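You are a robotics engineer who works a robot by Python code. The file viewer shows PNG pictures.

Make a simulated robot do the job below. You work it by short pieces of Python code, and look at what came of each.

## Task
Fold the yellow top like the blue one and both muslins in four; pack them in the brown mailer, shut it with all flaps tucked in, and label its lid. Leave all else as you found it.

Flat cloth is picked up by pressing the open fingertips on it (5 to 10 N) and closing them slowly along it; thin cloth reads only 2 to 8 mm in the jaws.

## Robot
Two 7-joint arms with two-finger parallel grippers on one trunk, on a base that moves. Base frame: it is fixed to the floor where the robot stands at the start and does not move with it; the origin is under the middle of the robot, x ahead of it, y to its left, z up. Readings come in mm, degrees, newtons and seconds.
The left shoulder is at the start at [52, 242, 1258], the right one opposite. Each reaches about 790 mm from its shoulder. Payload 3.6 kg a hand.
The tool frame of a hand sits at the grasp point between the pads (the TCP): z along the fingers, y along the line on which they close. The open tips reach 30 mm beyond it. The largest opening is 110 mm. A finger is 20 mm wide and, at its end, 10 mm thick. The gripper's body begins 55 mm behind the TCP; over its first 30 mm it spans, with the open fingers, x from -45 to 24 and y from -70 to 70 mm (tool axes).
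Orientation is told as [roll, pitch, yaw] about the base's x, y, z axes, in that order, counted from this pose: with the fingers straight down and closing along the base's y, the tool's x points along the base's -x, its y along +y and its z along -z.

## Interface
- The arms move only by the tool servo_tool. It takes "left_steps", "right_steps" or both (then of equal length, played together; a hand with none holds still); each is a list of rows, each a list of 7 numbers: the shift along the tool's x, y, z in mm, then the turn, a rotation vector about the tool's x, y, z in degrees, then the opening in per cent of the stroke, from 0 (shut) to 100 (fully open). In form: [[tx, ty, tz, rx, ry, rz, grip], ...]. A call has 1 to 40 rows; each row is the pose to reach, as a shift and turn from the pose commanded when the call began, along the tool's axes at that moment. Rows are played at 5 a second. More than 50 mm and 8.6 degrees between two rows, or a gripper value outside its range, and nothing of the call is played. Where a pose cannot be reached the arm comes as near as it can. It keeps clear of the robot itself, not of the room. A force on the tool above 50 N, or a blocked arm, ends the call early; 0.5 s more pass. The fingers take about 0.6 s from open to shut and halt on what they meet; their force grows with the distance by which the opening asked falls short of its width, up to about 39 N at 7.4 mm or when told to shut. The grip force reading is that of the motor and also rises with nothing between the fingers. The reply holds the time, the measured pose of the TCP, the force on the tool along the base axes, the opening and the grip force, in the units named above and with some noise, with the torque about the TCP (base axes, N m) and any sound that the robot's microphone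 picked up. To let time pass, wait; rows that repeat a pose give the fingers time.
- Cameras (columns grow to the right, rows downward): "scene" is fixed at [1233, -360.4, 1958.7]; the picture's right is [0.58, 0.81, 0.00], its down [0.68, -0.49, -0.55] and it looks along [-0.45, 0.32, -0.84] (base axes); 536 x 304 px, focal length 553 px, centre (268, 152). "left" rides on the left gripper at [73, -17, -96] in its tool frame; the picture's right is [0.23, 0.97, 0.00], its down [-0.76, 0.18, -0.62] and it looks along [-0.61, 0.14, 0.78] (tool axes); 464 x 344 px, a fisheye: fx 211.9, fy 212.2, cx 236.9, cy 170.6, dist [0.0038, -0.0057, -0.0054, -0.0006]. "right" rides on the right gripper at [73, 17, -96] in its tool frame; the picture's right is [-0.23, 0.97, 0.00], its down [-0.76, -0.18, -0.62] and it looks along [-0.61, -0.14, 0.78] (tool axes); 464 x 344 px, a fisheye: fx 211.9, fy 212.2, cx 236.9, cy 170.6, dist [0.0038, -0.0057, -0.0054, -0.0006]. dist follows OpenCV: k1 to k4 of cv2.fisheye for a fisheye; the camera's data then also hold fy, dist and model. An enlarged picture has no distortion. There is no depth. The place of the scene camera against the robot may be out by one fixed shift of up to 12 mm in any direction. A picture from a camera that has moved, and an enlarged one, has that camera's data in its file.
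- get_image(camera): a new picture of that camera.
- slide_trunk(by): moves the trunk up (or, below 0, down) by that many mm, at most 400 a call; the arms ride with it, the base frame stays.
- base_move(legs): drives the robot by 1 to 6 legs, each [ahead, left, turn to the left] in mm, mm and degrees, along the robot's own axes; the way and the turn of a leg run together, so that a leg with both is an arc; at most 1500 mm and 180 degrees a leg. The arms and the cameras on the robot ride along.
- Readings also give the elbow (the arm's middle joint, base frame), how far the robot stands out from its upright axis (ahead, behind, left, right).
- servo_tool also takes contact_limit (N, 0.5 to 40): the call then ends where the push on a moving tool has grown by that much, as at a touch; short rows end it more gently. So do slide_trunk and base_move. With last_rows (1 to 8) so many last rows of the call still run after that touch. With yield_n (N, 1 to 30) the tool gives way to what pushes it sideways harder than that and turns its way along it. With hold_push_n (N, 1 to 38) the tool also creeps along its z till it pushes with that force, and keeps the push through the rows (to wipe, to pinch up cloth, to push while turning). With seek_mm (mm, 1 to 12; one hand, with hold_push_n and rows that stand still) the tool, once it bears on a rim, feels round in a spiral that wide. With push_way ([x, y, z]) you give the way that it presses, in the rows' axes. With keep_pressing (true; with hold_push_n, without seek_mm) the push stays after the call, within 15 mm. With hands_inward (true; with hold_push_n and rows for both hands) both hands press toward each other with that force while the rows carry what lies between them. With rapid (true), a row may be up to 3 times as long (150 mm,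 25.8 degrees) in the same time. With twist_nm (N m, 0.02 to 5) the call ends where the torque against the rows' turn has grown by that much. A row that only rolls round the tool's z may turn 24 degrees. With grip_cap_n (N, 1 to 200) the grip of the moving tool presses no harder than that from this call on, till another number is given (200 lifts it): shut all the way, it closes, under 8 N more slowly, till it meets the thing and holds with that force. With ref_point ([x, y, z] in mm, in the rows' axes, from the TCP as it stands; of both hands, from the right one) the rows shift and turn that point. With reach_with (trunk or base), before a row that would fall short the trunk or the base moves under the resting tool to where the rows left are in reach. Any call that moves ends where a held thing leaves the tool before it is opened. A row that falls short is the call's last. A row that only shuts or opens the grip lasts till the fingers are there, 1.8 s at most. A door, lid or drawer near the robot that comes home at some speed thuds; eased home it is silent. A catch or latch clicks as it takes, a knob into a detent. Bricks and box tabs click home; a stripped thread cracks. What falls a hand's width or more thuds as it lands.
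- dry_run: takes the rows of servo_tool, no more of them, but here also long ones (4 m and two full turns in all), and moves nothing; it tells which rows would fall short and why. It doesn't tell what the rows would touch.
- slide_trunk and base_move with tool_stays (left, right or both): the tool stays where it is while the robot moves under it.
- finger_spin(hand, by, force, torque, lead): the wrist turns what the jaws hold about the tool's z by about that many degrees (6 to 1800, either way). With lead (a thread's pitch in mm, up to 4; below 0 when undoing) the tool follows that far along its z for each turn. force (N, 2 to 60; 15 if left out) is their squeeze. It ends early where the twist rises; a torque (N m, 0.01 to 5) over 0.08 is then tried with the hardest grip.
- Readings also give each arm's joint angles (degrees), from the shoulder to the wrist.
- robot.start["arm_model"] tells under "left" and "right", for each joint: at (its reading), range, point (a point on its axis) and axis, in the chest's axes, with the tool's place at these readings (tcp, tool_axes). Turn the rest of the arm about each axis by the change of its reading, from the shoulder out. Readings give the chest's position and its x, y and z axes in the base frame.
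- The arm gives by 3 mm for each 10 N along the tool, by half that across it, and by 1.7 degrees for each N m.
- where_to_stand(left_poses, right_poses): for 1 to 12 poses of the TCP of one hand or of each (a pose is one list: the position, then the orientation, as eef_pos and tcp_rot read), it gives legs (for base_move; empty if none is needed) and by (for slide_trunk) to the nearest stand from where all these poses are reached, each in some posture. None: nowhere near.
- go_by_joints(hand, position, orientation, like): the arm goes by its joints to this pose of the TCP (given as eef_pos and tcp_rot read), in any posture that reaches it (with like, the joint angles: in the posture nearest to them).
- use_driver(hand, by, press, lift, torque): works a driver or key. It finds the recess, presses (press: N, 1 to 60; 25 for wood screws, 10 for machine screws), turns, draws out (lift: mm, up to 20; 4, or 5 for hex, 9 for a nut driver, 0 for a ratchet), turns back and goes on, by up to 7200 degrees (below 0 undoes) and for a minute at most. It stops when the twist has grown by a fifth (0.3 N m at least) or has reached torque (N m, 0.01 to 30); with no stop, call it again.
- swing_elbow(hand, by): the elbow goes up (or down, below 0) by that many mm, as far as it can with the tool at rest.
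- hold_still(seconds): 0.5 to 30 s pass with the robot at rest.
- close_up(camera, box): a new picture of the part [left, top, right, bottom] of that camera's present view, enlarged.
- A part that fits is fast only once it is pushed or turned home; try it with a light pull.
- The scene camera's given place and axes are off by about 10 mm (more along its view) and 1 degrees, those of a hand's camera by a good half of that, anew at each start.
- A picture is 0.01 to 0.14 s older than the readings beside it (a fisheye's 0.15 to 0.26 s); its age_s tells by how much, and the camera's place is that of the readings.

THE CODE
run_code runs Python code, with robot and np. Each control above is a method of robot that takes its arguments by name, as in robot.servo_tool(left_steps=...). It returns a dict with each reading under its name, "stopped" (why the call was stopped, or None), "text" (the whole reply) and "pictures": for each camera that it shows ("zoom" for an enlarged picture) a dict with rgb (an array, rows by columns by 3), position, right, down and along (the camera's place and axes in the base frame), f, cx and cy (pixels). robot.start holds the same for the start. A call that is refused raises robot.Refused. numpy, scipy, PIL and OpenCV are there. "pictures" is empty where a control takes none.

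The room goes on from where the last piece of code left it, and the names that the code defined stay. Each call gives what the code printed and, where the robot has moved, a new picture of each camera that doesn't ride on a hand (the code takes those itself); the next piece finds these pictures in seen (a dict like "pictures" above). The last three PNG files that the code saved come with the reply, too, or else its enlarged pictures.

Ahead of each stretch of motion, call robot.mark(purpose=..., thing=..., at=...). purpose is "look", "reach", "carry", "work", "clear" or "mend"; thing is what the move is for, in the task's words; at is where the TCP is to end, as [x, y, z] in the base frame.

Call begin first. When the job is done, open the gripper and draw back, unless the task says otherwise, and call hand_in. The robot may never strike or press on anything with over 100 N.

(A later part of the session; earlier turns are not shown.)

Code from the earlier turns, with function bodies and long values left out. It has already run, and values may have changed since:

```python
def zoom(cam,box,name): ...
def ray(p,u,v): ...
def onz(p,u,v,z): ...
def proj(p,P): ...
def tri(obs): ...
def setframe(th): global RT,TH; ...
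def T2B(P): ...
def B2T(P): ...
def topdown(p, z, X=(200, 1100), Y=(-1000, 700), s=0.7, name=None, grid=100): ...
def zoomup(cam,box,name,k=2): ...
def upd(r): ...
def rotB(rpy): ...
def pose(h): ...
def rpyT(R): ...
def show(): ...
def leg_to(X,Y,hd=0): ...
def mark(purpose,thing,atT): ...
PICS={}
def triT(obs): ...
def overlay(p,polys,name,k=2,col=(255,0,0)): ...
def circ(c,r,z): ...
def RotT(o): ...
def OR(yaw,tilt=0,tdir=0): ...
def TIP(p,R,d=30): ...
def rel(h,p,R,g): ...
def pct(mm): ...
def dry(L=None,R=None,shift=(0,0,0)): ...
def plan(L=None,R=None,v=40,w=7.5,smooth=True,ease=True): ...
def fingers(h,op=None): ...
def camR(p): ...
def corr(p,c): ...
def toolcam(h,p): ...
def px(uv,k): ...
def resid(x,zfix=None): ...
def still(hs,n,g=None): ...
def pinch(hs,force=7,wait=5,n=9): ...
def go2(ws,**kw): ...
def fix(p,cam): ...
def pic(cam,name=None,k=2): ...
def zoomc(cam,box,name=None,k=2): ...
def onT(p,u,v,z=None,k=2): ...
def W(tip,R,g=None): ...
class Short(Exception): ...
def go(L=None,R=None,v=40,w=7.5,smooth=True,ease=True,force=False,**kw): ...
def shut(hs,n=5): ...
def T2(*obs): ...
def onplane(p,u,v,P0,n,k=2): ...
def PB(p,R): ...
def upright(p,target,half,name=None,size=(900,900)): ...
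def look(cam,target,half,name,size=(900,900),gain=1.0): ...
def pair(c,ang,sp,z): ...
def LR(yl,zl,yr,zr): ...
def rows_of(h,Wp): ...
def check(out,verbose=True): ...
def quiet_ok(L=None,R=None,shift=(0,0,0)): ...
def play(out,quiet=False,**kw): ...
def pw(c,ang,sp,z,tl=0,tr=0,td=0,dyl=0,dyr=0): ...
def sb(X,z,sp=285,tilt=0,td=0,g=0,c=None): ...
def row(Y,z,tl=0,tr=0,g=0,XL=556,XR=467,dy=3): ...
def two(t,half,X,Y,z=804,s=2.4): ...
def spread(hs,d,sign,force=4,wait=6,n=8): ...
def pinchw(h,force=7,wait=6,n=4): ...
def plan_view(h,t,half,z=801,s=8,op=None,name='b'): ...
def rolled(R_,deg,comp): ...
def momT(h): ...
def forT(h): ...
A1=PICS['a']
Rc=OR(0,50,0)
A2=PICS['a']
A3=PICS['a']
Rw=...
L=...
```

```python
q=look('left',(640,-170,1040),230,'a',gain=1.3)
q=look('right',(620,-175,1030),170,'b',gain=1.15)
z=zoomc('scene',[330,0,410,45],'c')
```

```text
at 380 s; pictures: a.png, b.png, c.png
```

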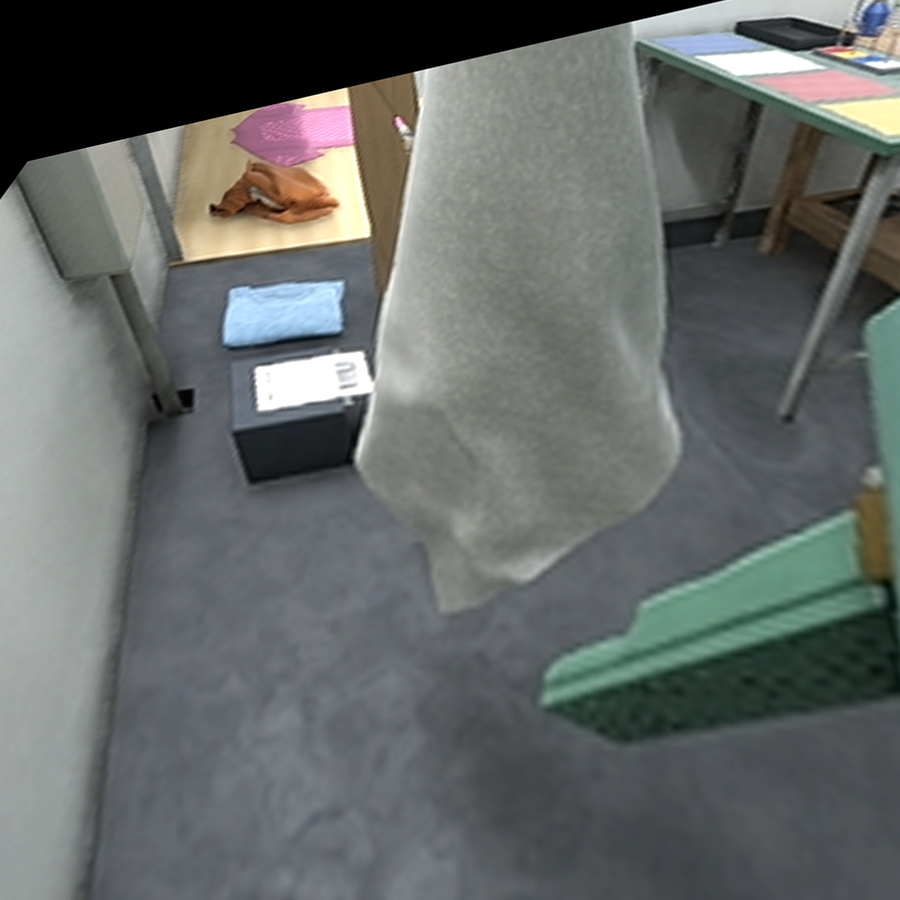

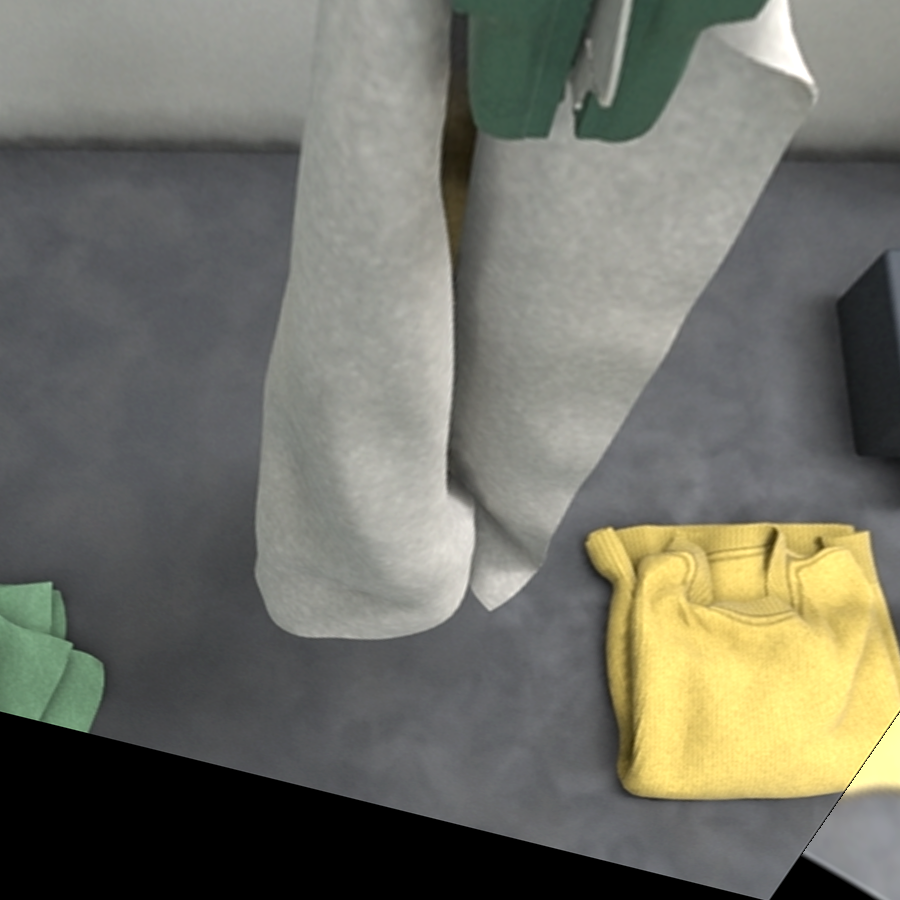

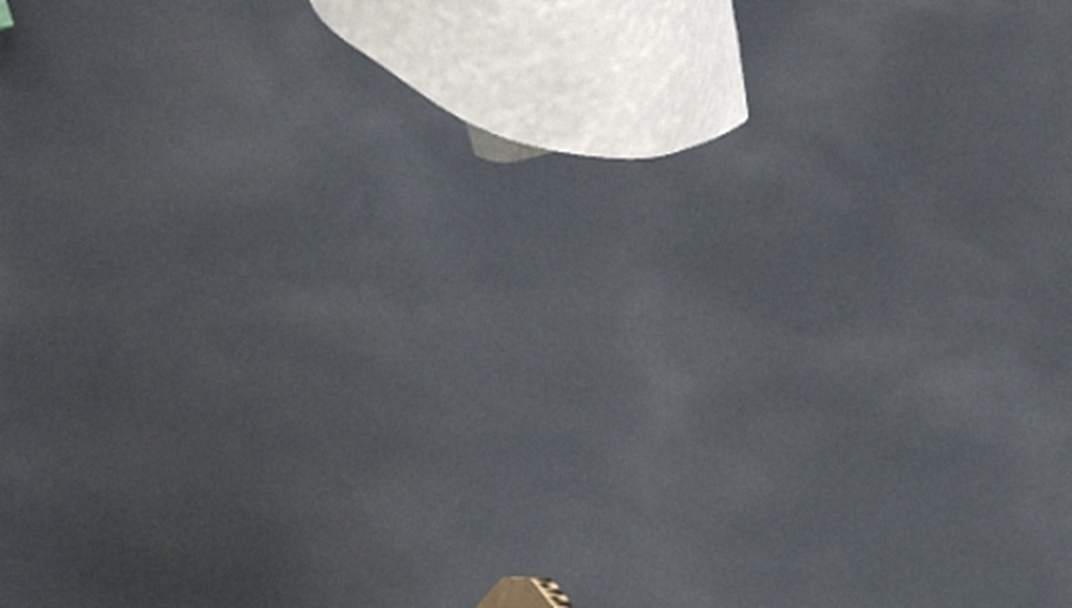

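```python
A=PICS['a']; B=PICS['b']; C=z
print('bottom',T2((A,445,612,1),(B,490,608,1)))
print('scene corner vs b', T2((C,748,118,2),(B,815,95,1)), T2((C,748,118,2),(B,490,608,1)))
for zz in(860,900,940,980,1020): 
    P=onT(C,748,118,zz); print(zz,P, proj(B,T2B(P)).round(), proj(A,T2B(P)).round(), '| low', onT(C,500,160,zz), onT(C,630,158,zz), onT(C,315,15,zz))
zoomc('right',[150,0,320,215],'c')
```

```text
bottom (array([ 610.1, -216.7,  808.7]), array([21.5, 21.5]))
scene corner vs b (array([ 683.4, -289.9, 1116.9]), array([25.8, 25.8])) (array([ 625.5, -200.8, 1015.4]), array([63.1, 63.1]))
860 [739.6 -31.5 860. ] [192. 337.] [333. 919.] | low [686. -43. 860.] [713.3 -43.  860. ] [651.6   1.9 860. ]
900 [726.9 -75.  900. ] [255. 329.] [337. 795.] | low [675.3 -86.1 900. ] [701.6 -86.  900. ] [642.2 -42.9 900. ]
940 [ 714.2 -118.5  940. ] [329. 320.] [341. 676.] | low [ 664.5 -129.1  940. ] [ 689.8 -129.1  940. ] [632.7 -87.6 940. ]
980 [ 701.5 -162.   980. ] [417. 310.] [345. 561.] | low [ 653.8 -172.2  980. ] [ 678.1 -172.2  980. ] [ 623.2 -132.3  980. ]
1020 [ 688.8 -205.4 1020. ] [523. 298.] [349. 451.] | low [ 643.  -215.3 1020. ] [ 666.3 -215.3 1020. ] [ 613.7 -177.  1020. ]
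at 380 s; pictures: c.png
```

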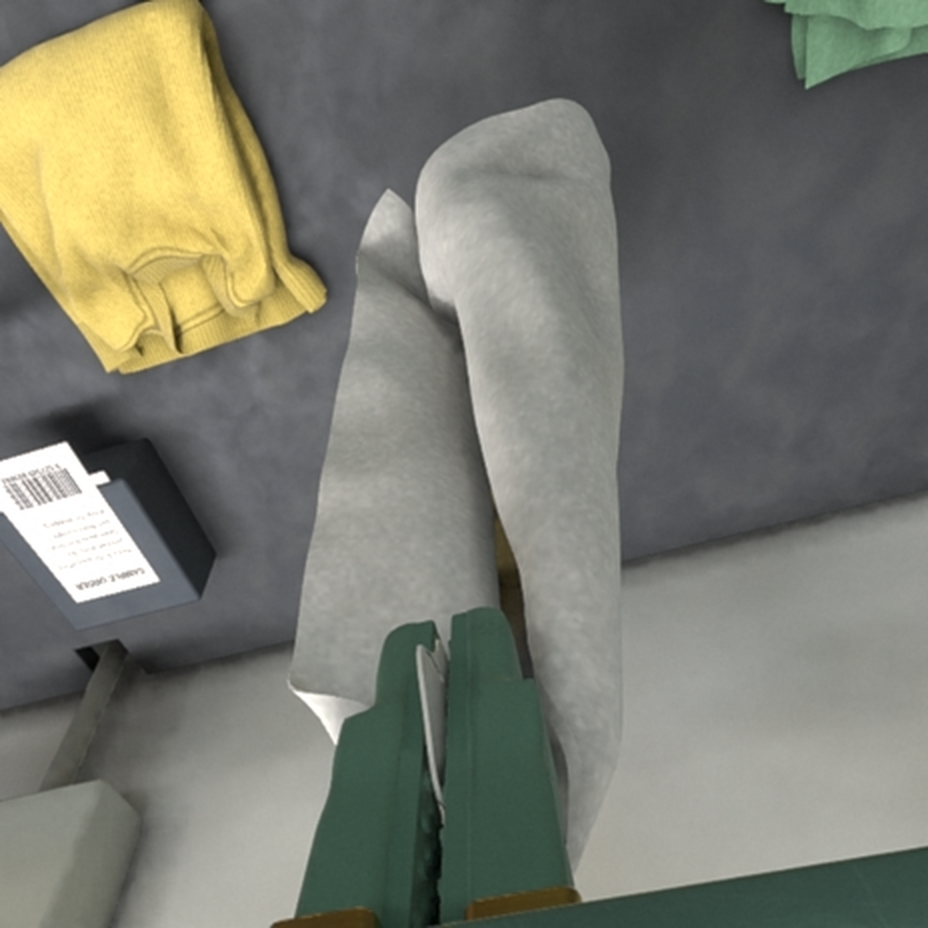

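```python
for zz in(900,940,980,1020): P=onT(B,490,608,zz,1); print(zz,P,np.linalg.norm(P-np.array([600,-180,1275])).round())
Rw=[W([600,-165,1280],OR(-40,10,-40),0),W([600,-150,1285],OR(-85,10,-85),0)]
L=[W([640,30,1080],OR(120,40,-70),pct(55)),W([605,10,1030],OR(90,50,-90),pct(55))]
mark('reach','white muslin: second corner',L[-1][0])
go(L=L,R=Rw,v=30,w=6)
q=look('left',(600,-170,1000),200,'a',gain=1.3)
q=look('right',(600,-170,1030),170,'b',gain=1.15)
```

```text
900 [ 578.4 -199.5  900. ] 376.0
940 [ 572.9 -196.4  940. ] 336.0
980 [ 567.5 -193.3  980. ] 297.0
1020 [ 562.  -190.2 1020. ] 258.0
left [ 604.6   33.6 1049.9] [ 0.6 49.8 90.5] F [ 0.6 -1.1 -0.4] open 53.5 gf 0.1
right [ 599.4 -145.8 1314.5] [ -0.2  -9.9 -85. ] F [-0.1  0.1  0. ] open 2.0 gf 25.5
base [ 137. -102.] 0.1 chest [ 172.  -99. 1260.] stop None t 383.7
at 385 s; pictures: scene, a.png, b.png
```

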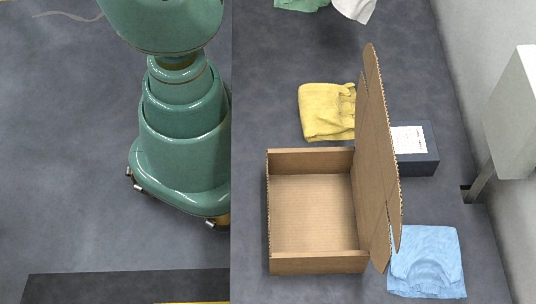

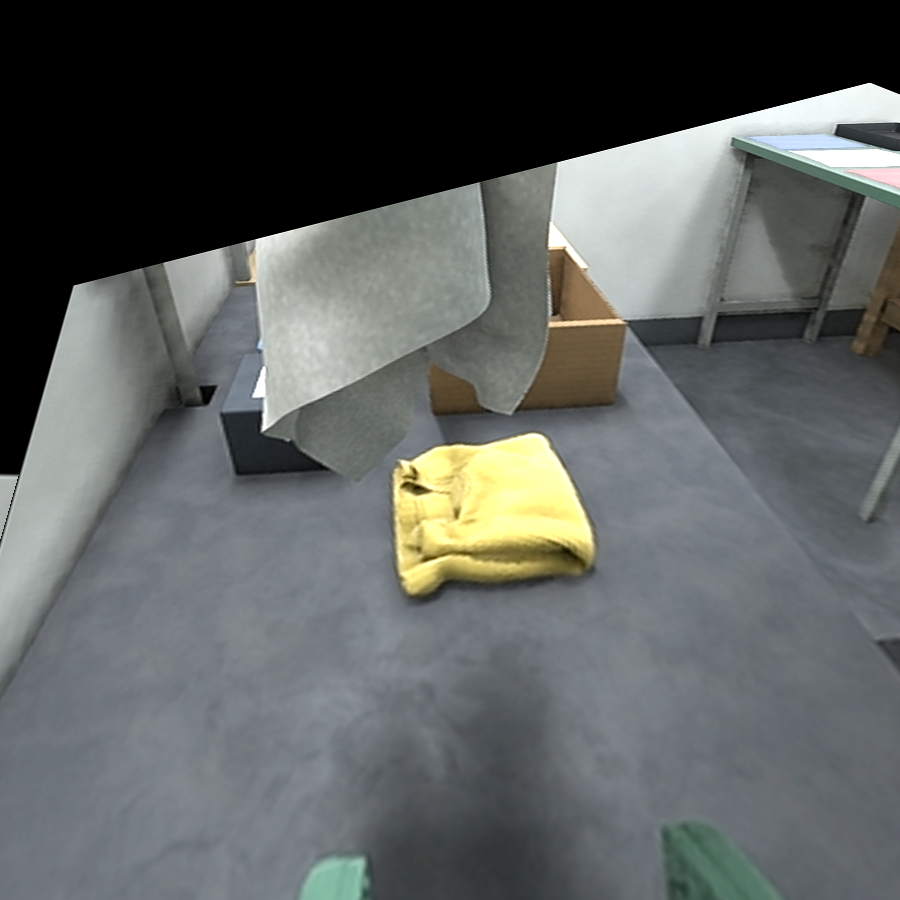

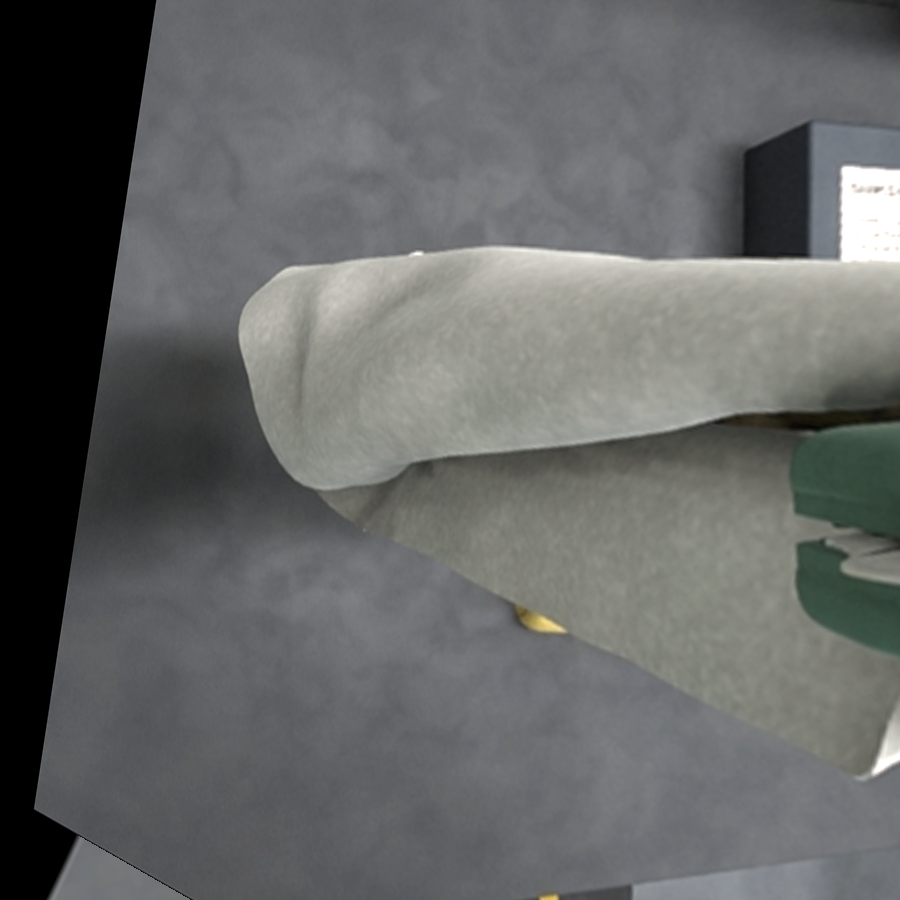

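```python
q=look('left',(605,-165,1000),95,'a',gain=1.4)
C=zoomc('scene',[315,0,395,45],'c')
q=look('right',(590,-140,1000),80,'b',gain=1.2)
```

```text
at 385 s; pictures: a.png, c.png, b.png
```

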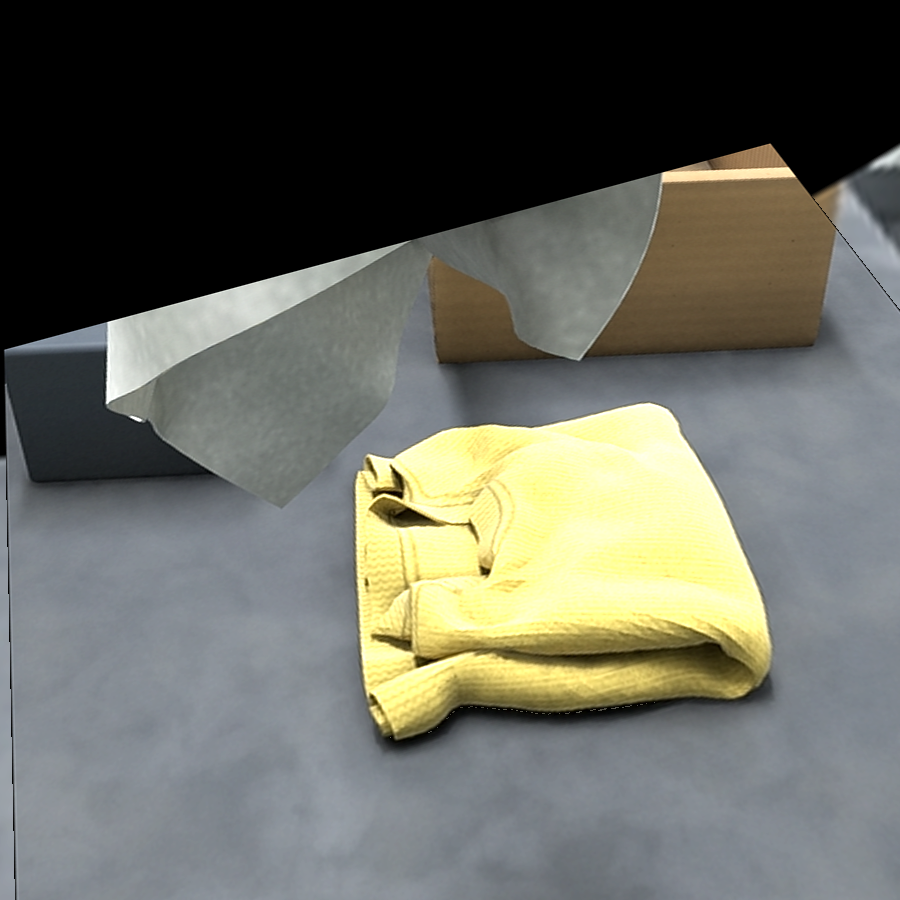

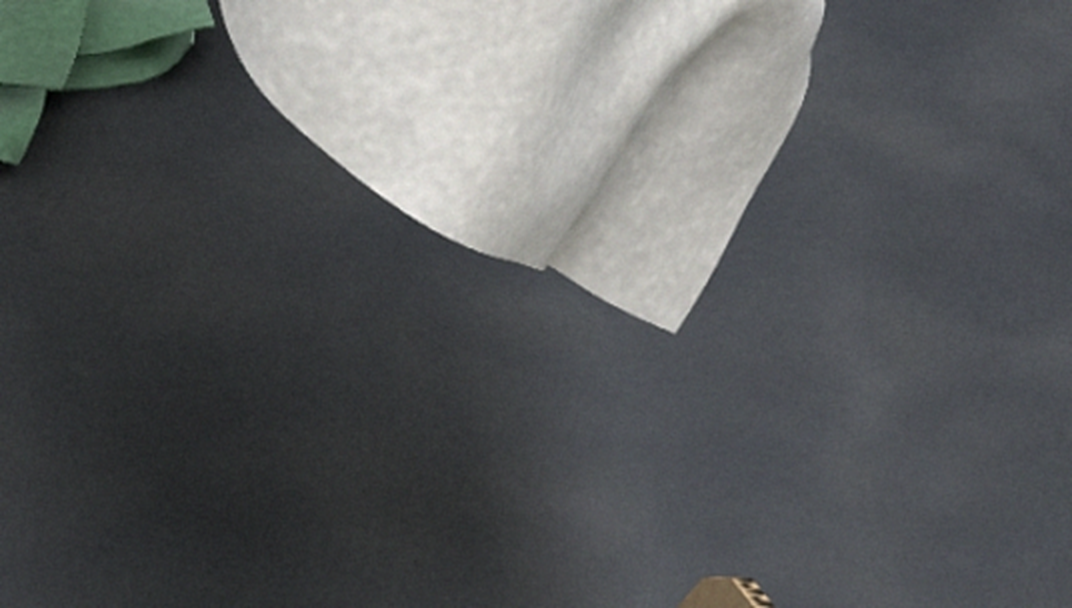

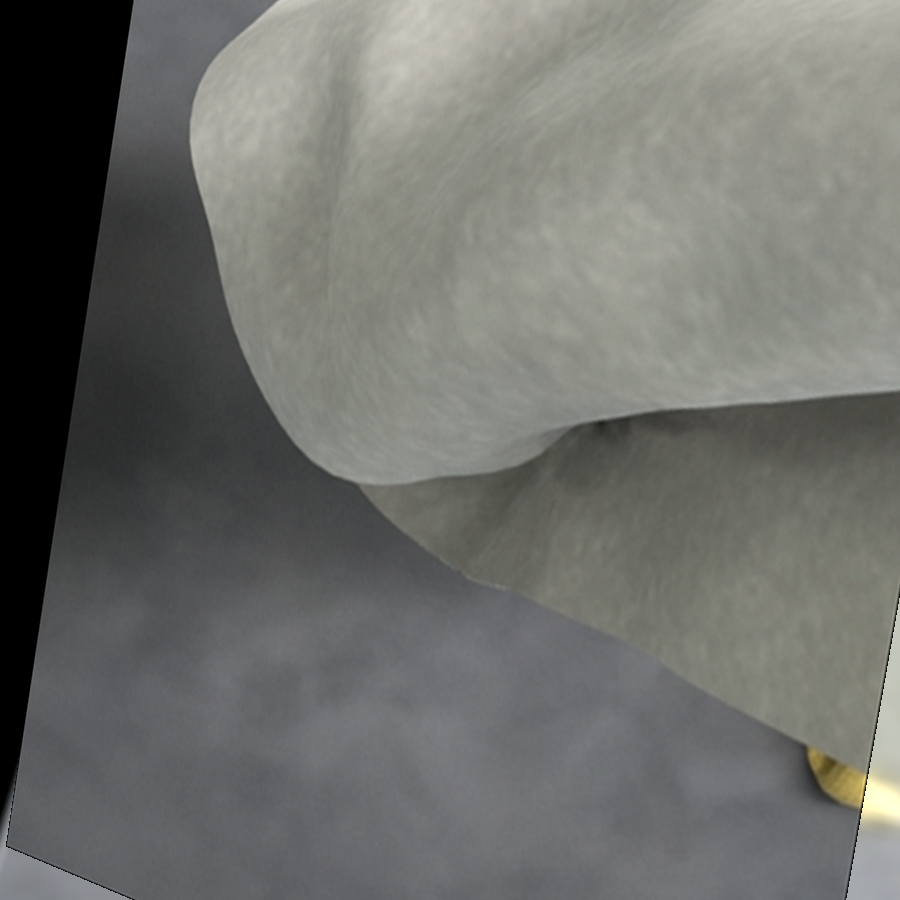

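```python
A=PICS['a']; B=PICS['b']
print('low',T2((A,283,507,1),(C,676,332,2)))
for Y in(-100,-120,-140,-160,-180,-200):
    P=onplane(A,580,360,[0,Y,0],[0,1,0],1); print(P,'in b',proj(B,T2B(P)).round(),'dist',np.linalg.norm(P-np.array([600,-150,1293])).round(), 'in C', (2*proj(C,T2B(P))).round())
```

```text
low (array([ 646.6, -197.9,  961.1]), array([2.3, 2.3]))
[ 590.9 -100.  1062.5] in b [264. 470.] dist 236.0 in C [ 378. -454.]
[ 587.1 -120.  1049.8] in b [384. 488.] dist 245.0 in C [ 359. -325.]
[ 583.3 -140.  1037.1] in b [494. 504.] dist 257.0 in C [ 341. -195.]
[ 579.6 -160.  1024.4] in b [594. 518.] dist 270.0 in C [323. -66.]
[ 575.8 -180.  1011.7] in b [685. 532.] dist 284.0 in C [304.  64.]
[ 572. -200.  999.] in b [770. 544.] dist 300.0 in C [286. 194.]
at 385 s; pictures: none, as the robot has not moved
```

```python
A1=PICS['a']
for tl in(80,72,65):
    Rl=OR(90,tl,-90); print(tl,quiet_ok(L=[W([600,-30,1040],Rl),W([589,-125,1055],Rl)]))
Rl=OR(90,72,-90)
go(L=[W([590,-30,1040],Rl,pct(55))],v=20,w=5)
q=look('left',(595,-120,1065),80,'a',gain=1.4)
p=pic('left','l')
```

```text
80 ok
72 ok
65 ok
left [ 590.4   -1.7 1049. ] [-1.4 72.  88.8] F [ 1.  -1.  -0.6] open 53.5 gf 0.2
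right [ 599.7 -145.2 1314.8] [ -0.2  -9.9 -85.4] F [-0.1 -0.3  0.3] open 2.0 gf 25.4
base [ 137. -102.] 0.1 chest [ 172.  -99. 1260.] stop None t 386.9
at 387 s; pictures: scene, a.png, l.png
```

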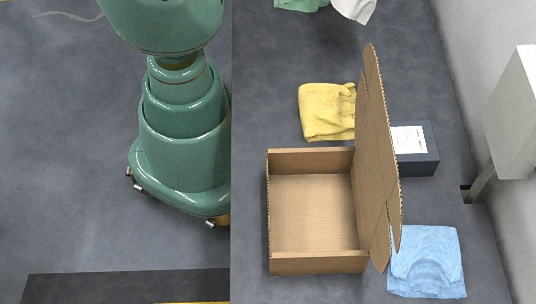

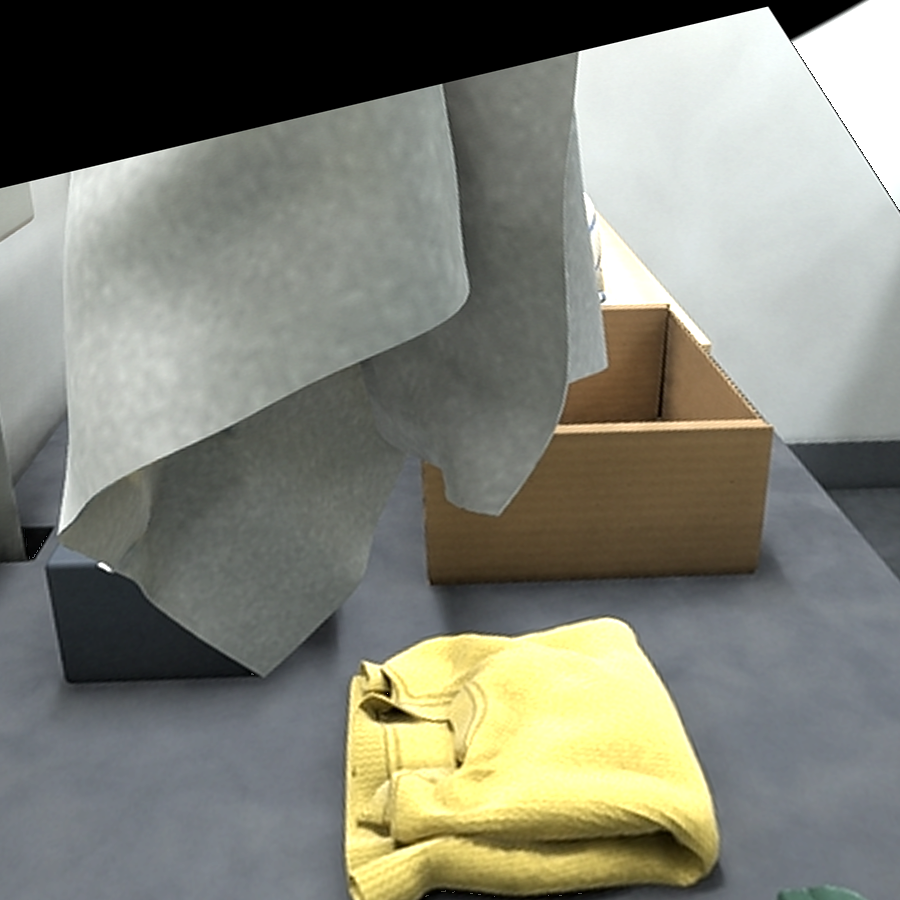

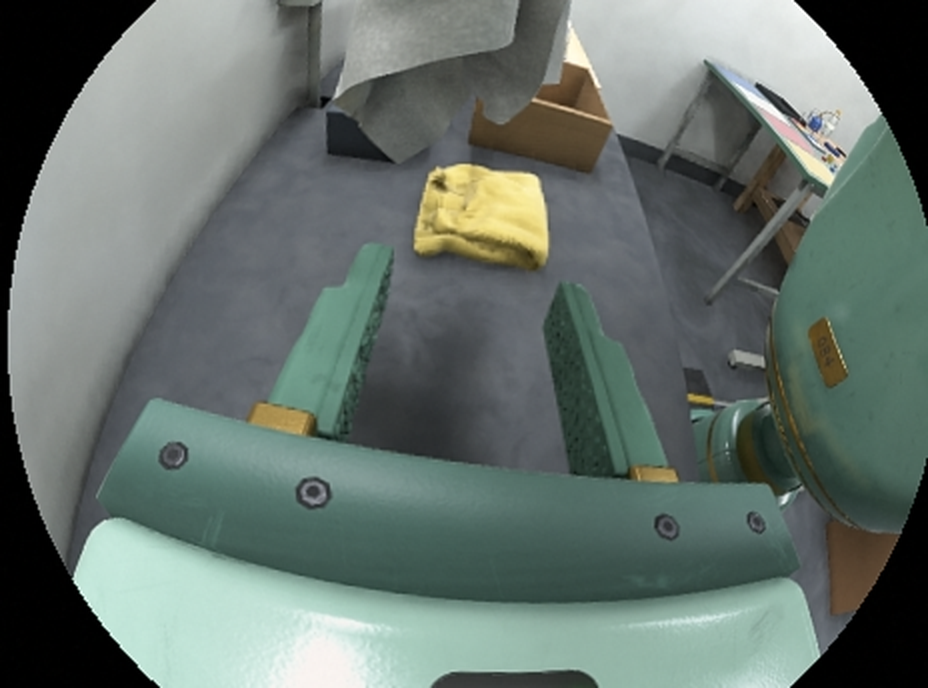

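```python
A2=PICS['a']
for nm,a_,b_ in(('tip',(580,360),(499,516)),('kink',(518,341),(450,503)),('kink2',(507,295),(440,462)),('low',(283,507),(262,678)),('farkink',(107,404),(58,535))):
    print(nm,T2((A1,*a_,1),(A2,*b_,1)))
print(T2((A2,499,516,1),(B,345,485,1)))
print('front lobe end',T2((A2,468,292,1),(B,350,482,1)))
```

```text
tip (array([ 587.2, -115.9, 1053.1]), array([0.9, 0.9]))
kink (array([ 595.6, -126.9, 1050.4]), array([1.1, 1.1]))
kink2 (array([ 597.3, -128.6, 1058.1]), array([1.1, 1.1]))
low (array([ 642.5, -187.6,  969.5]), array([1., 1.]))
farkink (array([ 654.7,  -87. , 1066.9]), array([0.3, 0.3]))
(array([ 587.4, -113.1, 1055.1]), array([0.6, 0.6]))
front lobe end (array([ 592.2, -107.7, 1097.3]), array([0.7, 0.7]))
at 387 s; pictures: none, as the robot has not moved
```

```python
mark('reach','white muslin: second corner',TIP([587,-140,1055],Rl))
go(L=[W([587,-90,1054],Rl,pct(50)),W([587,-140,1055],Rl,pct(48))],v=[25,12])
q=look('left',(590,-125,1058),60,'a',gain=1.4)
q=look('right',(590,-125,1058),70,'b',gain=1.2)
```

```text
left [ 585.9 -111.7 1065.1] [ 0.9 72.  90.8] F [ 1.1 -1.2 -0.7] open 47.6 gf 0.1
right [ 599.7 -145.3 1314.8] [ -0.2  -9.9 -85.4] F [-0.1 -0.4  0.1] open 2.0 gf 26.0
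base [ 137. -102.] 0.1 chest [ 172.  -99. 1260.] stop None t 388.9
at 389 s; pictures: scene, a.png, b.png
```

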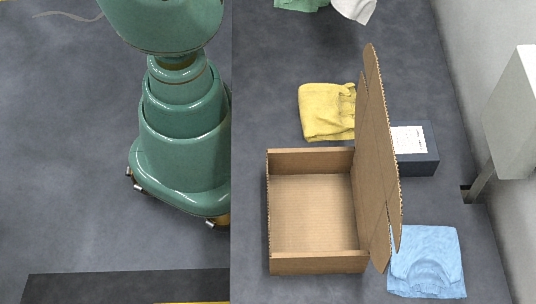

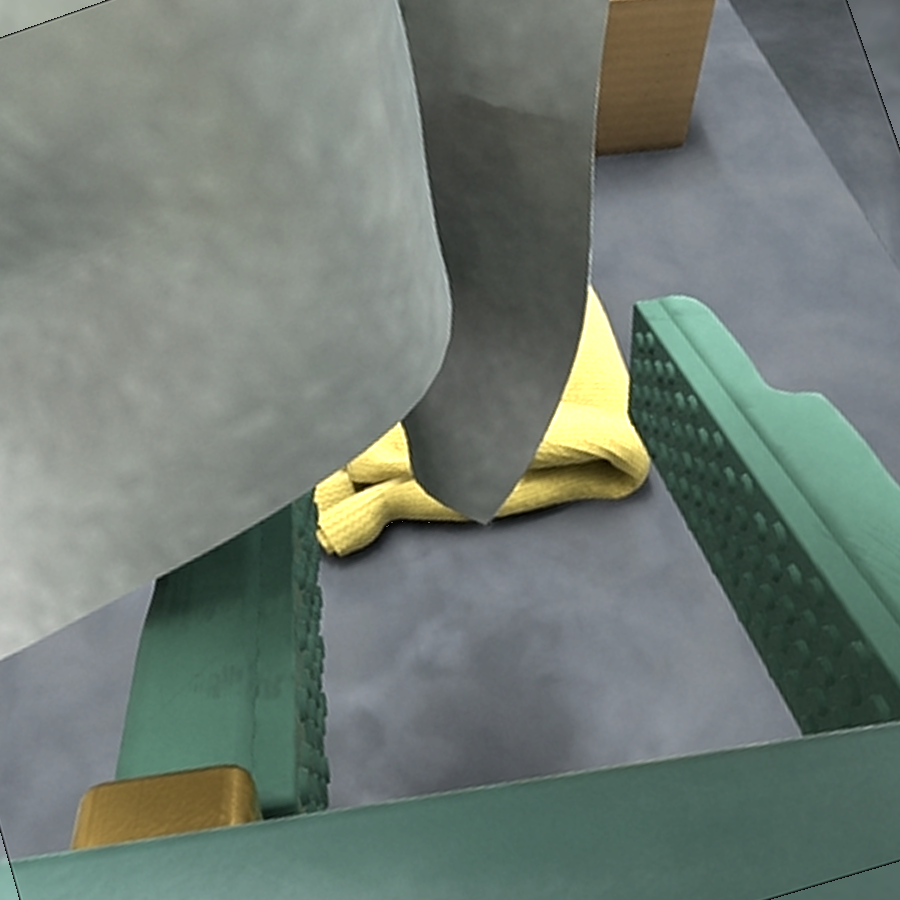

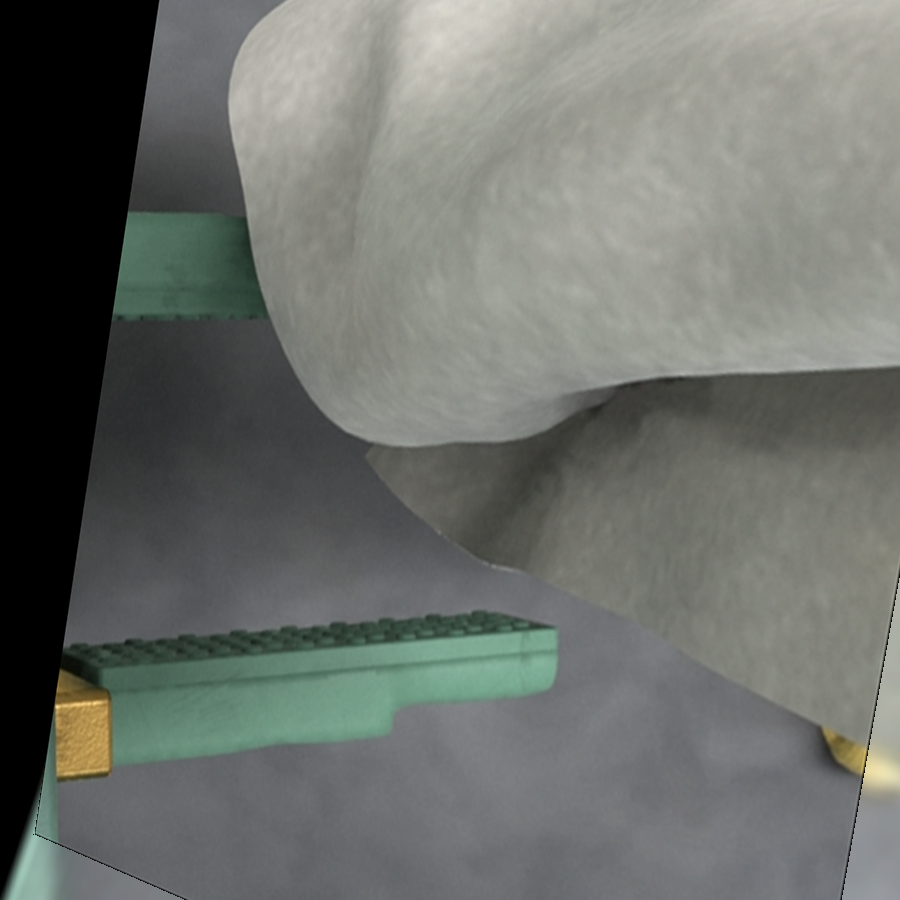

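```python
shut(['left'],n=5)
q=look('left',(590,-125,1058),60,'a',gain=1.4)
```

```text
left [ 586.  -111.6 1064.9] [ 1.5 72.  91.4] F [ 0.8 -1.4 -0.8] open 1.7 gf 15.4
right [ 599.7 -145.3 1314.8] [ -0.2  -9.9 -85.4] F [ 0.1 -0.1  0.1] open 2.0 gf 25.7
base [ 137. -102.] 0.1 chest [ 172.  -99. 1260.] stop None t 400.3
at 400 s; pictures: scene, a.png
```

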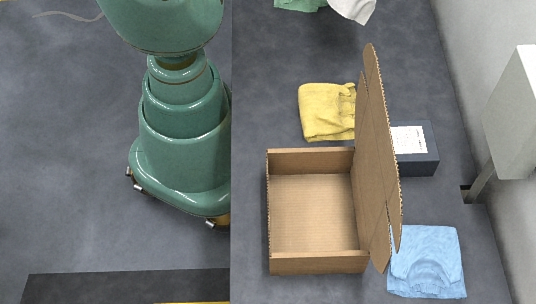

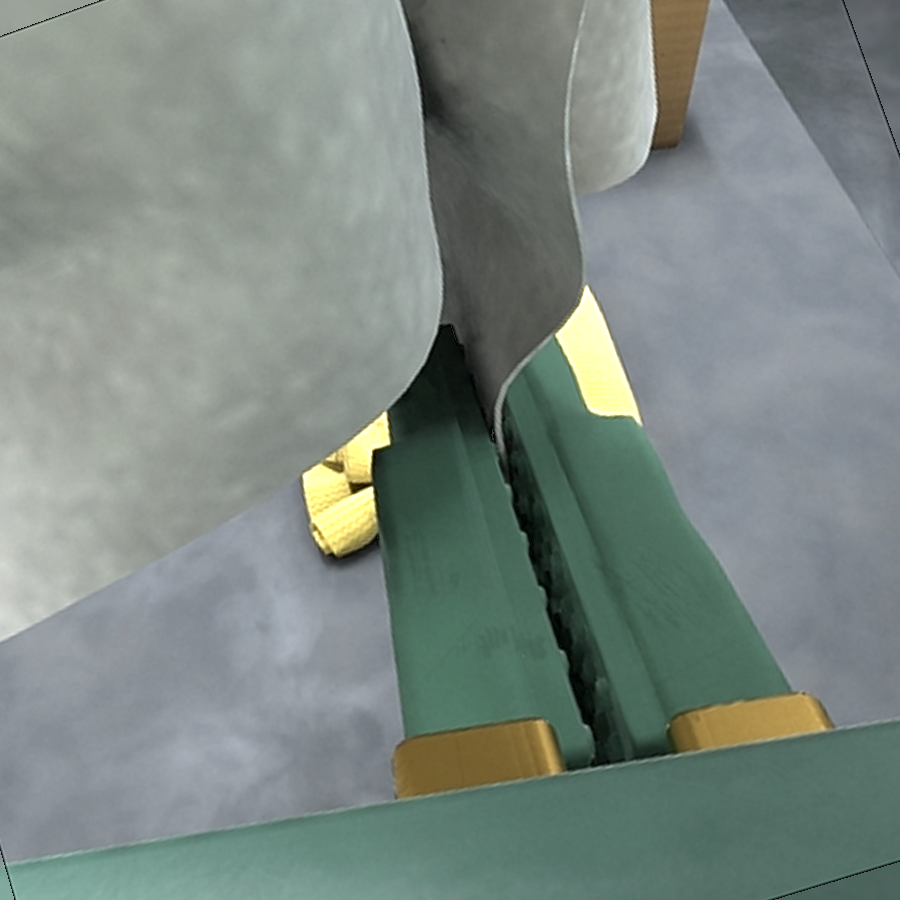

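```python
L=[W([588,-80,1065],OR(88,62,-90),0),W([590,-10,1100],OR(70,40,-90),0),W([650,-40,1120],OR(35,15,-90),0),W([665,-110,1120],OR(0),0)]
Rw=[W([595,-160,1260],OR(-78,10,-80),0),W([580,-190,1220],OR(-55,8,-60),0),W([490,-180,1140],OR(-20,3,-20),0),W([445,-107,1125],OR(0),0)]
mark('work','white muslin: spread it',[555,-110,1150])
go(L=L,R=Rw,v=25,w=6)
pl=pic('left','l'); pr=pic('right','r')
```

```text
left [ 664.9 -109.5 1149.5] [-0.2 -0.2  0. ] F [-0.1 -0.4 -0.1] open 1.7 gf 15.9
right [ 445.5 -108.2 1154.2] [0.1 0.  0. ] F [ 0.2 -0.2  0.5] open 2.0 gf 25.2
base [ 137. -102.] 0.1 chest [ 171.  -99. 1261.] stop None t 405.2
at 406 s; pictures: scene, l.png, r.png
```

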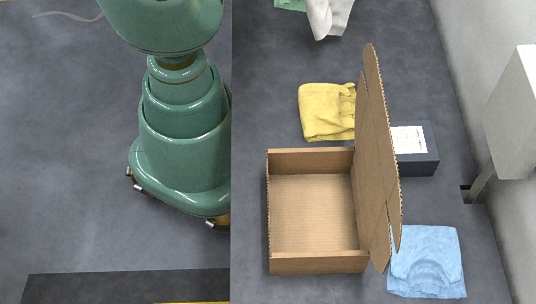

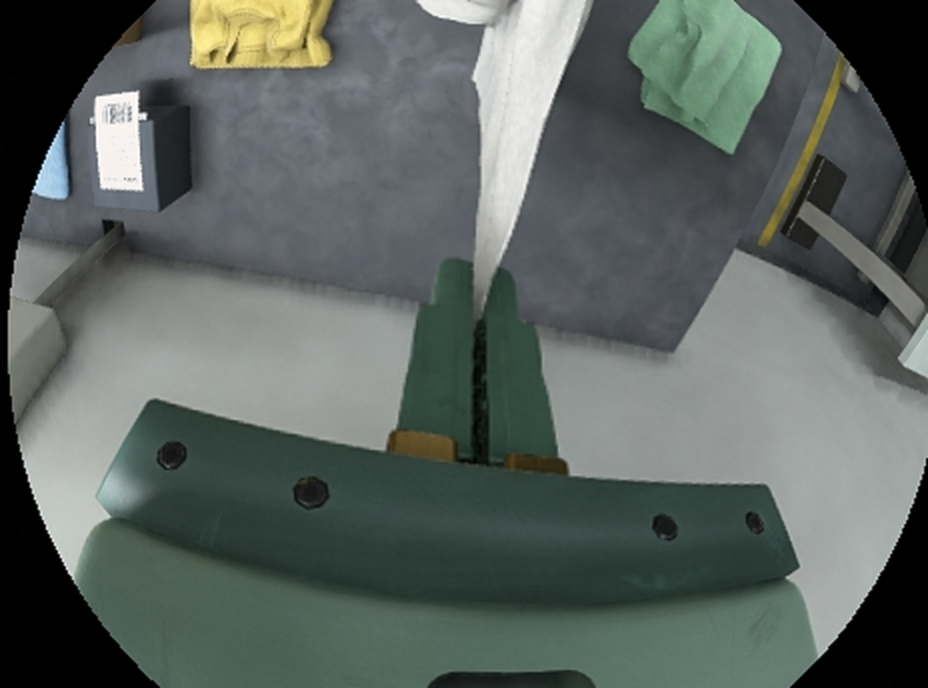

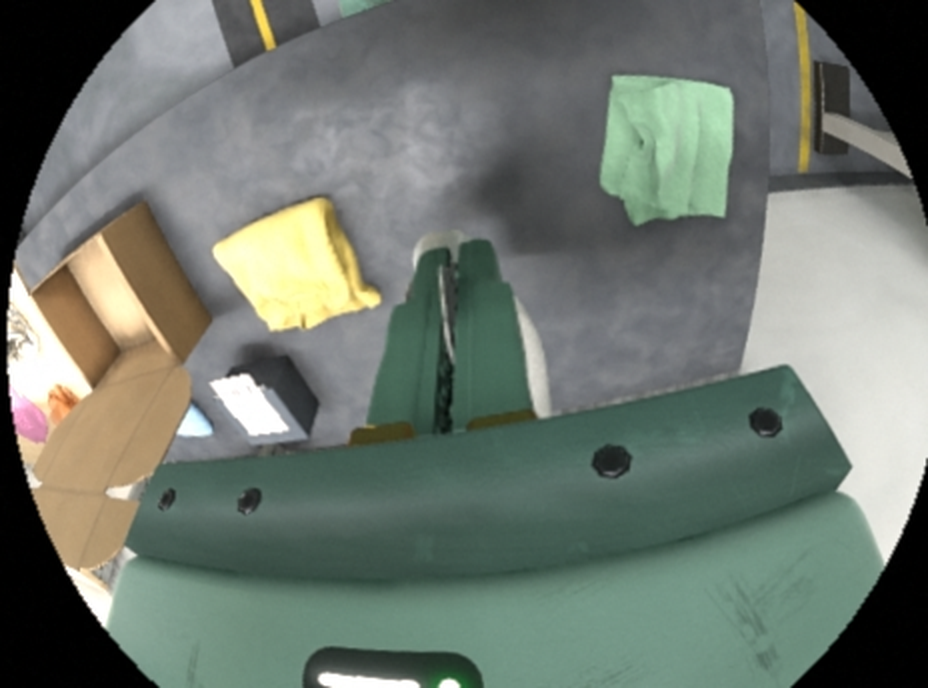

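```python
go(L=[W([708,-110,1120],OR(0,5,0),0)],R=[W([405,-107,1125],OR(0),0)],v=5,ease=False,contact_limit=1.5)
pl=pic('left','l'); C=zoomc('scene',[270,0,390,68],'c')
```

```text
!! ["stopped in row 9 (right hand): the force on the tool changed by as much as was asked; the commanded pose now lies on the row's line, as far along as the tool got"]
left [ 701.6 -110.4 1151.1] [-0.1 -4.7 -0. ] F [-1.  -0.3 -0.1] open 1.7 gf 15.4
right [ 408.2 -106.8 1154.9] [-0.4  0.   0. ] F [0.7 0.2 0.2] open 2.0 gf 25.7
base [ 137. -102.] 0.1 chest [ 171.  -99. 1261.] stop stopped in row 9 (right hand): the force on the tool changed by as much as was asked; the commanded pose now lies on the row's line, as far along as the tool got t 408.2
at 410 s; pictures: scene, l.png, c.png
```

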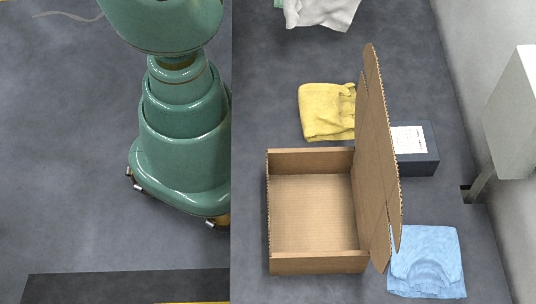

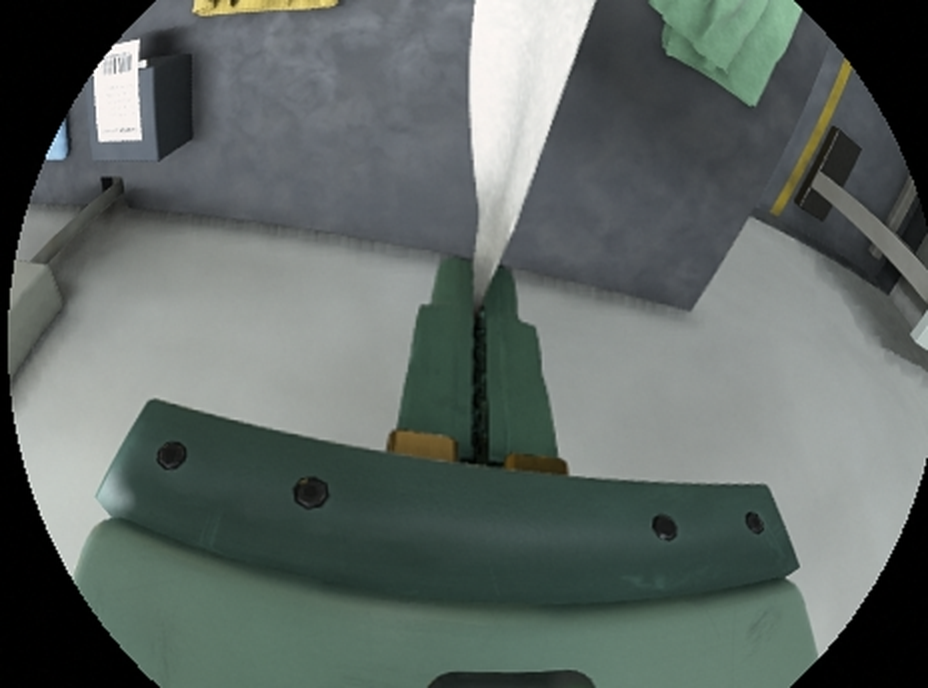

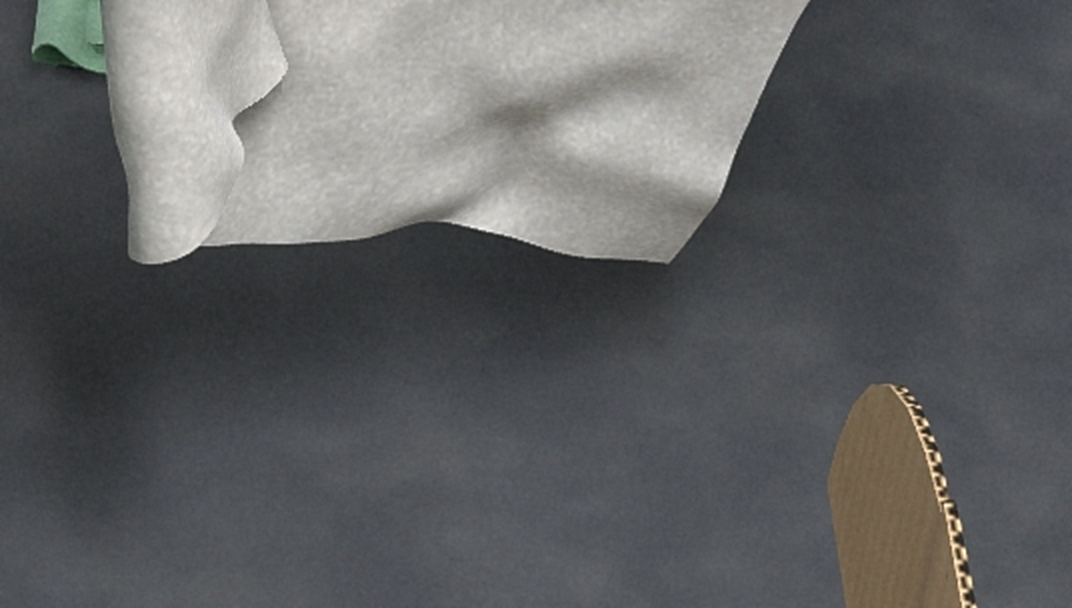

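```python
for nm,(u,v) in(('near bottom',(140,262)),('far bottom',(668,262)),('mid',(430,222)),('corner',(288,70)),('far top',(808,0)),('near top',(105,0))):
    print(nm,[onplane(C,u,v,[0,Y,0],[0,1,0],2) for Y in(-80,-110,-140)])
pr=pic('right','r')
q=look('right',(480,-110,1000),150,'b',gain=1.2)
q=look('left',(600,-110,980),170,'a',gain=1.0)
```

```text
near bottom [array([455.6, -80. , 834.1]), array([ 454. , -110. ,  863.6]), array([ 452.3, -140. ,  893. ])]
far bottom [array([622.4, -80. , 830.7]), array([ 616.3, -110. ,  860.3]), array([ 610.3, -140. ,  889.8])]
mid [array([545.9, -80. , 849.4]), array([ 541.9, -110. ,  878.4]), array([ 537.8, -140. ,  907.5])]
corner [array([498.6, -80. , 912.4]), array([ 495.8, -110. ,  939.8]), array([ 493. , -140. ,  967.2])]
far top [array([652.2, -80. , 936.8]), array([ 645.4, -110. ,  963.5]), array([ 638.6, -140. ,  990.3])]
near top [array([442.9, -80. , 940.7]), array([ 441.6, -110. ,  967.3]), array([ 440.3, -140. ,  994. ])]
at 410 s; pictures: r.png, b.png, a.png
```

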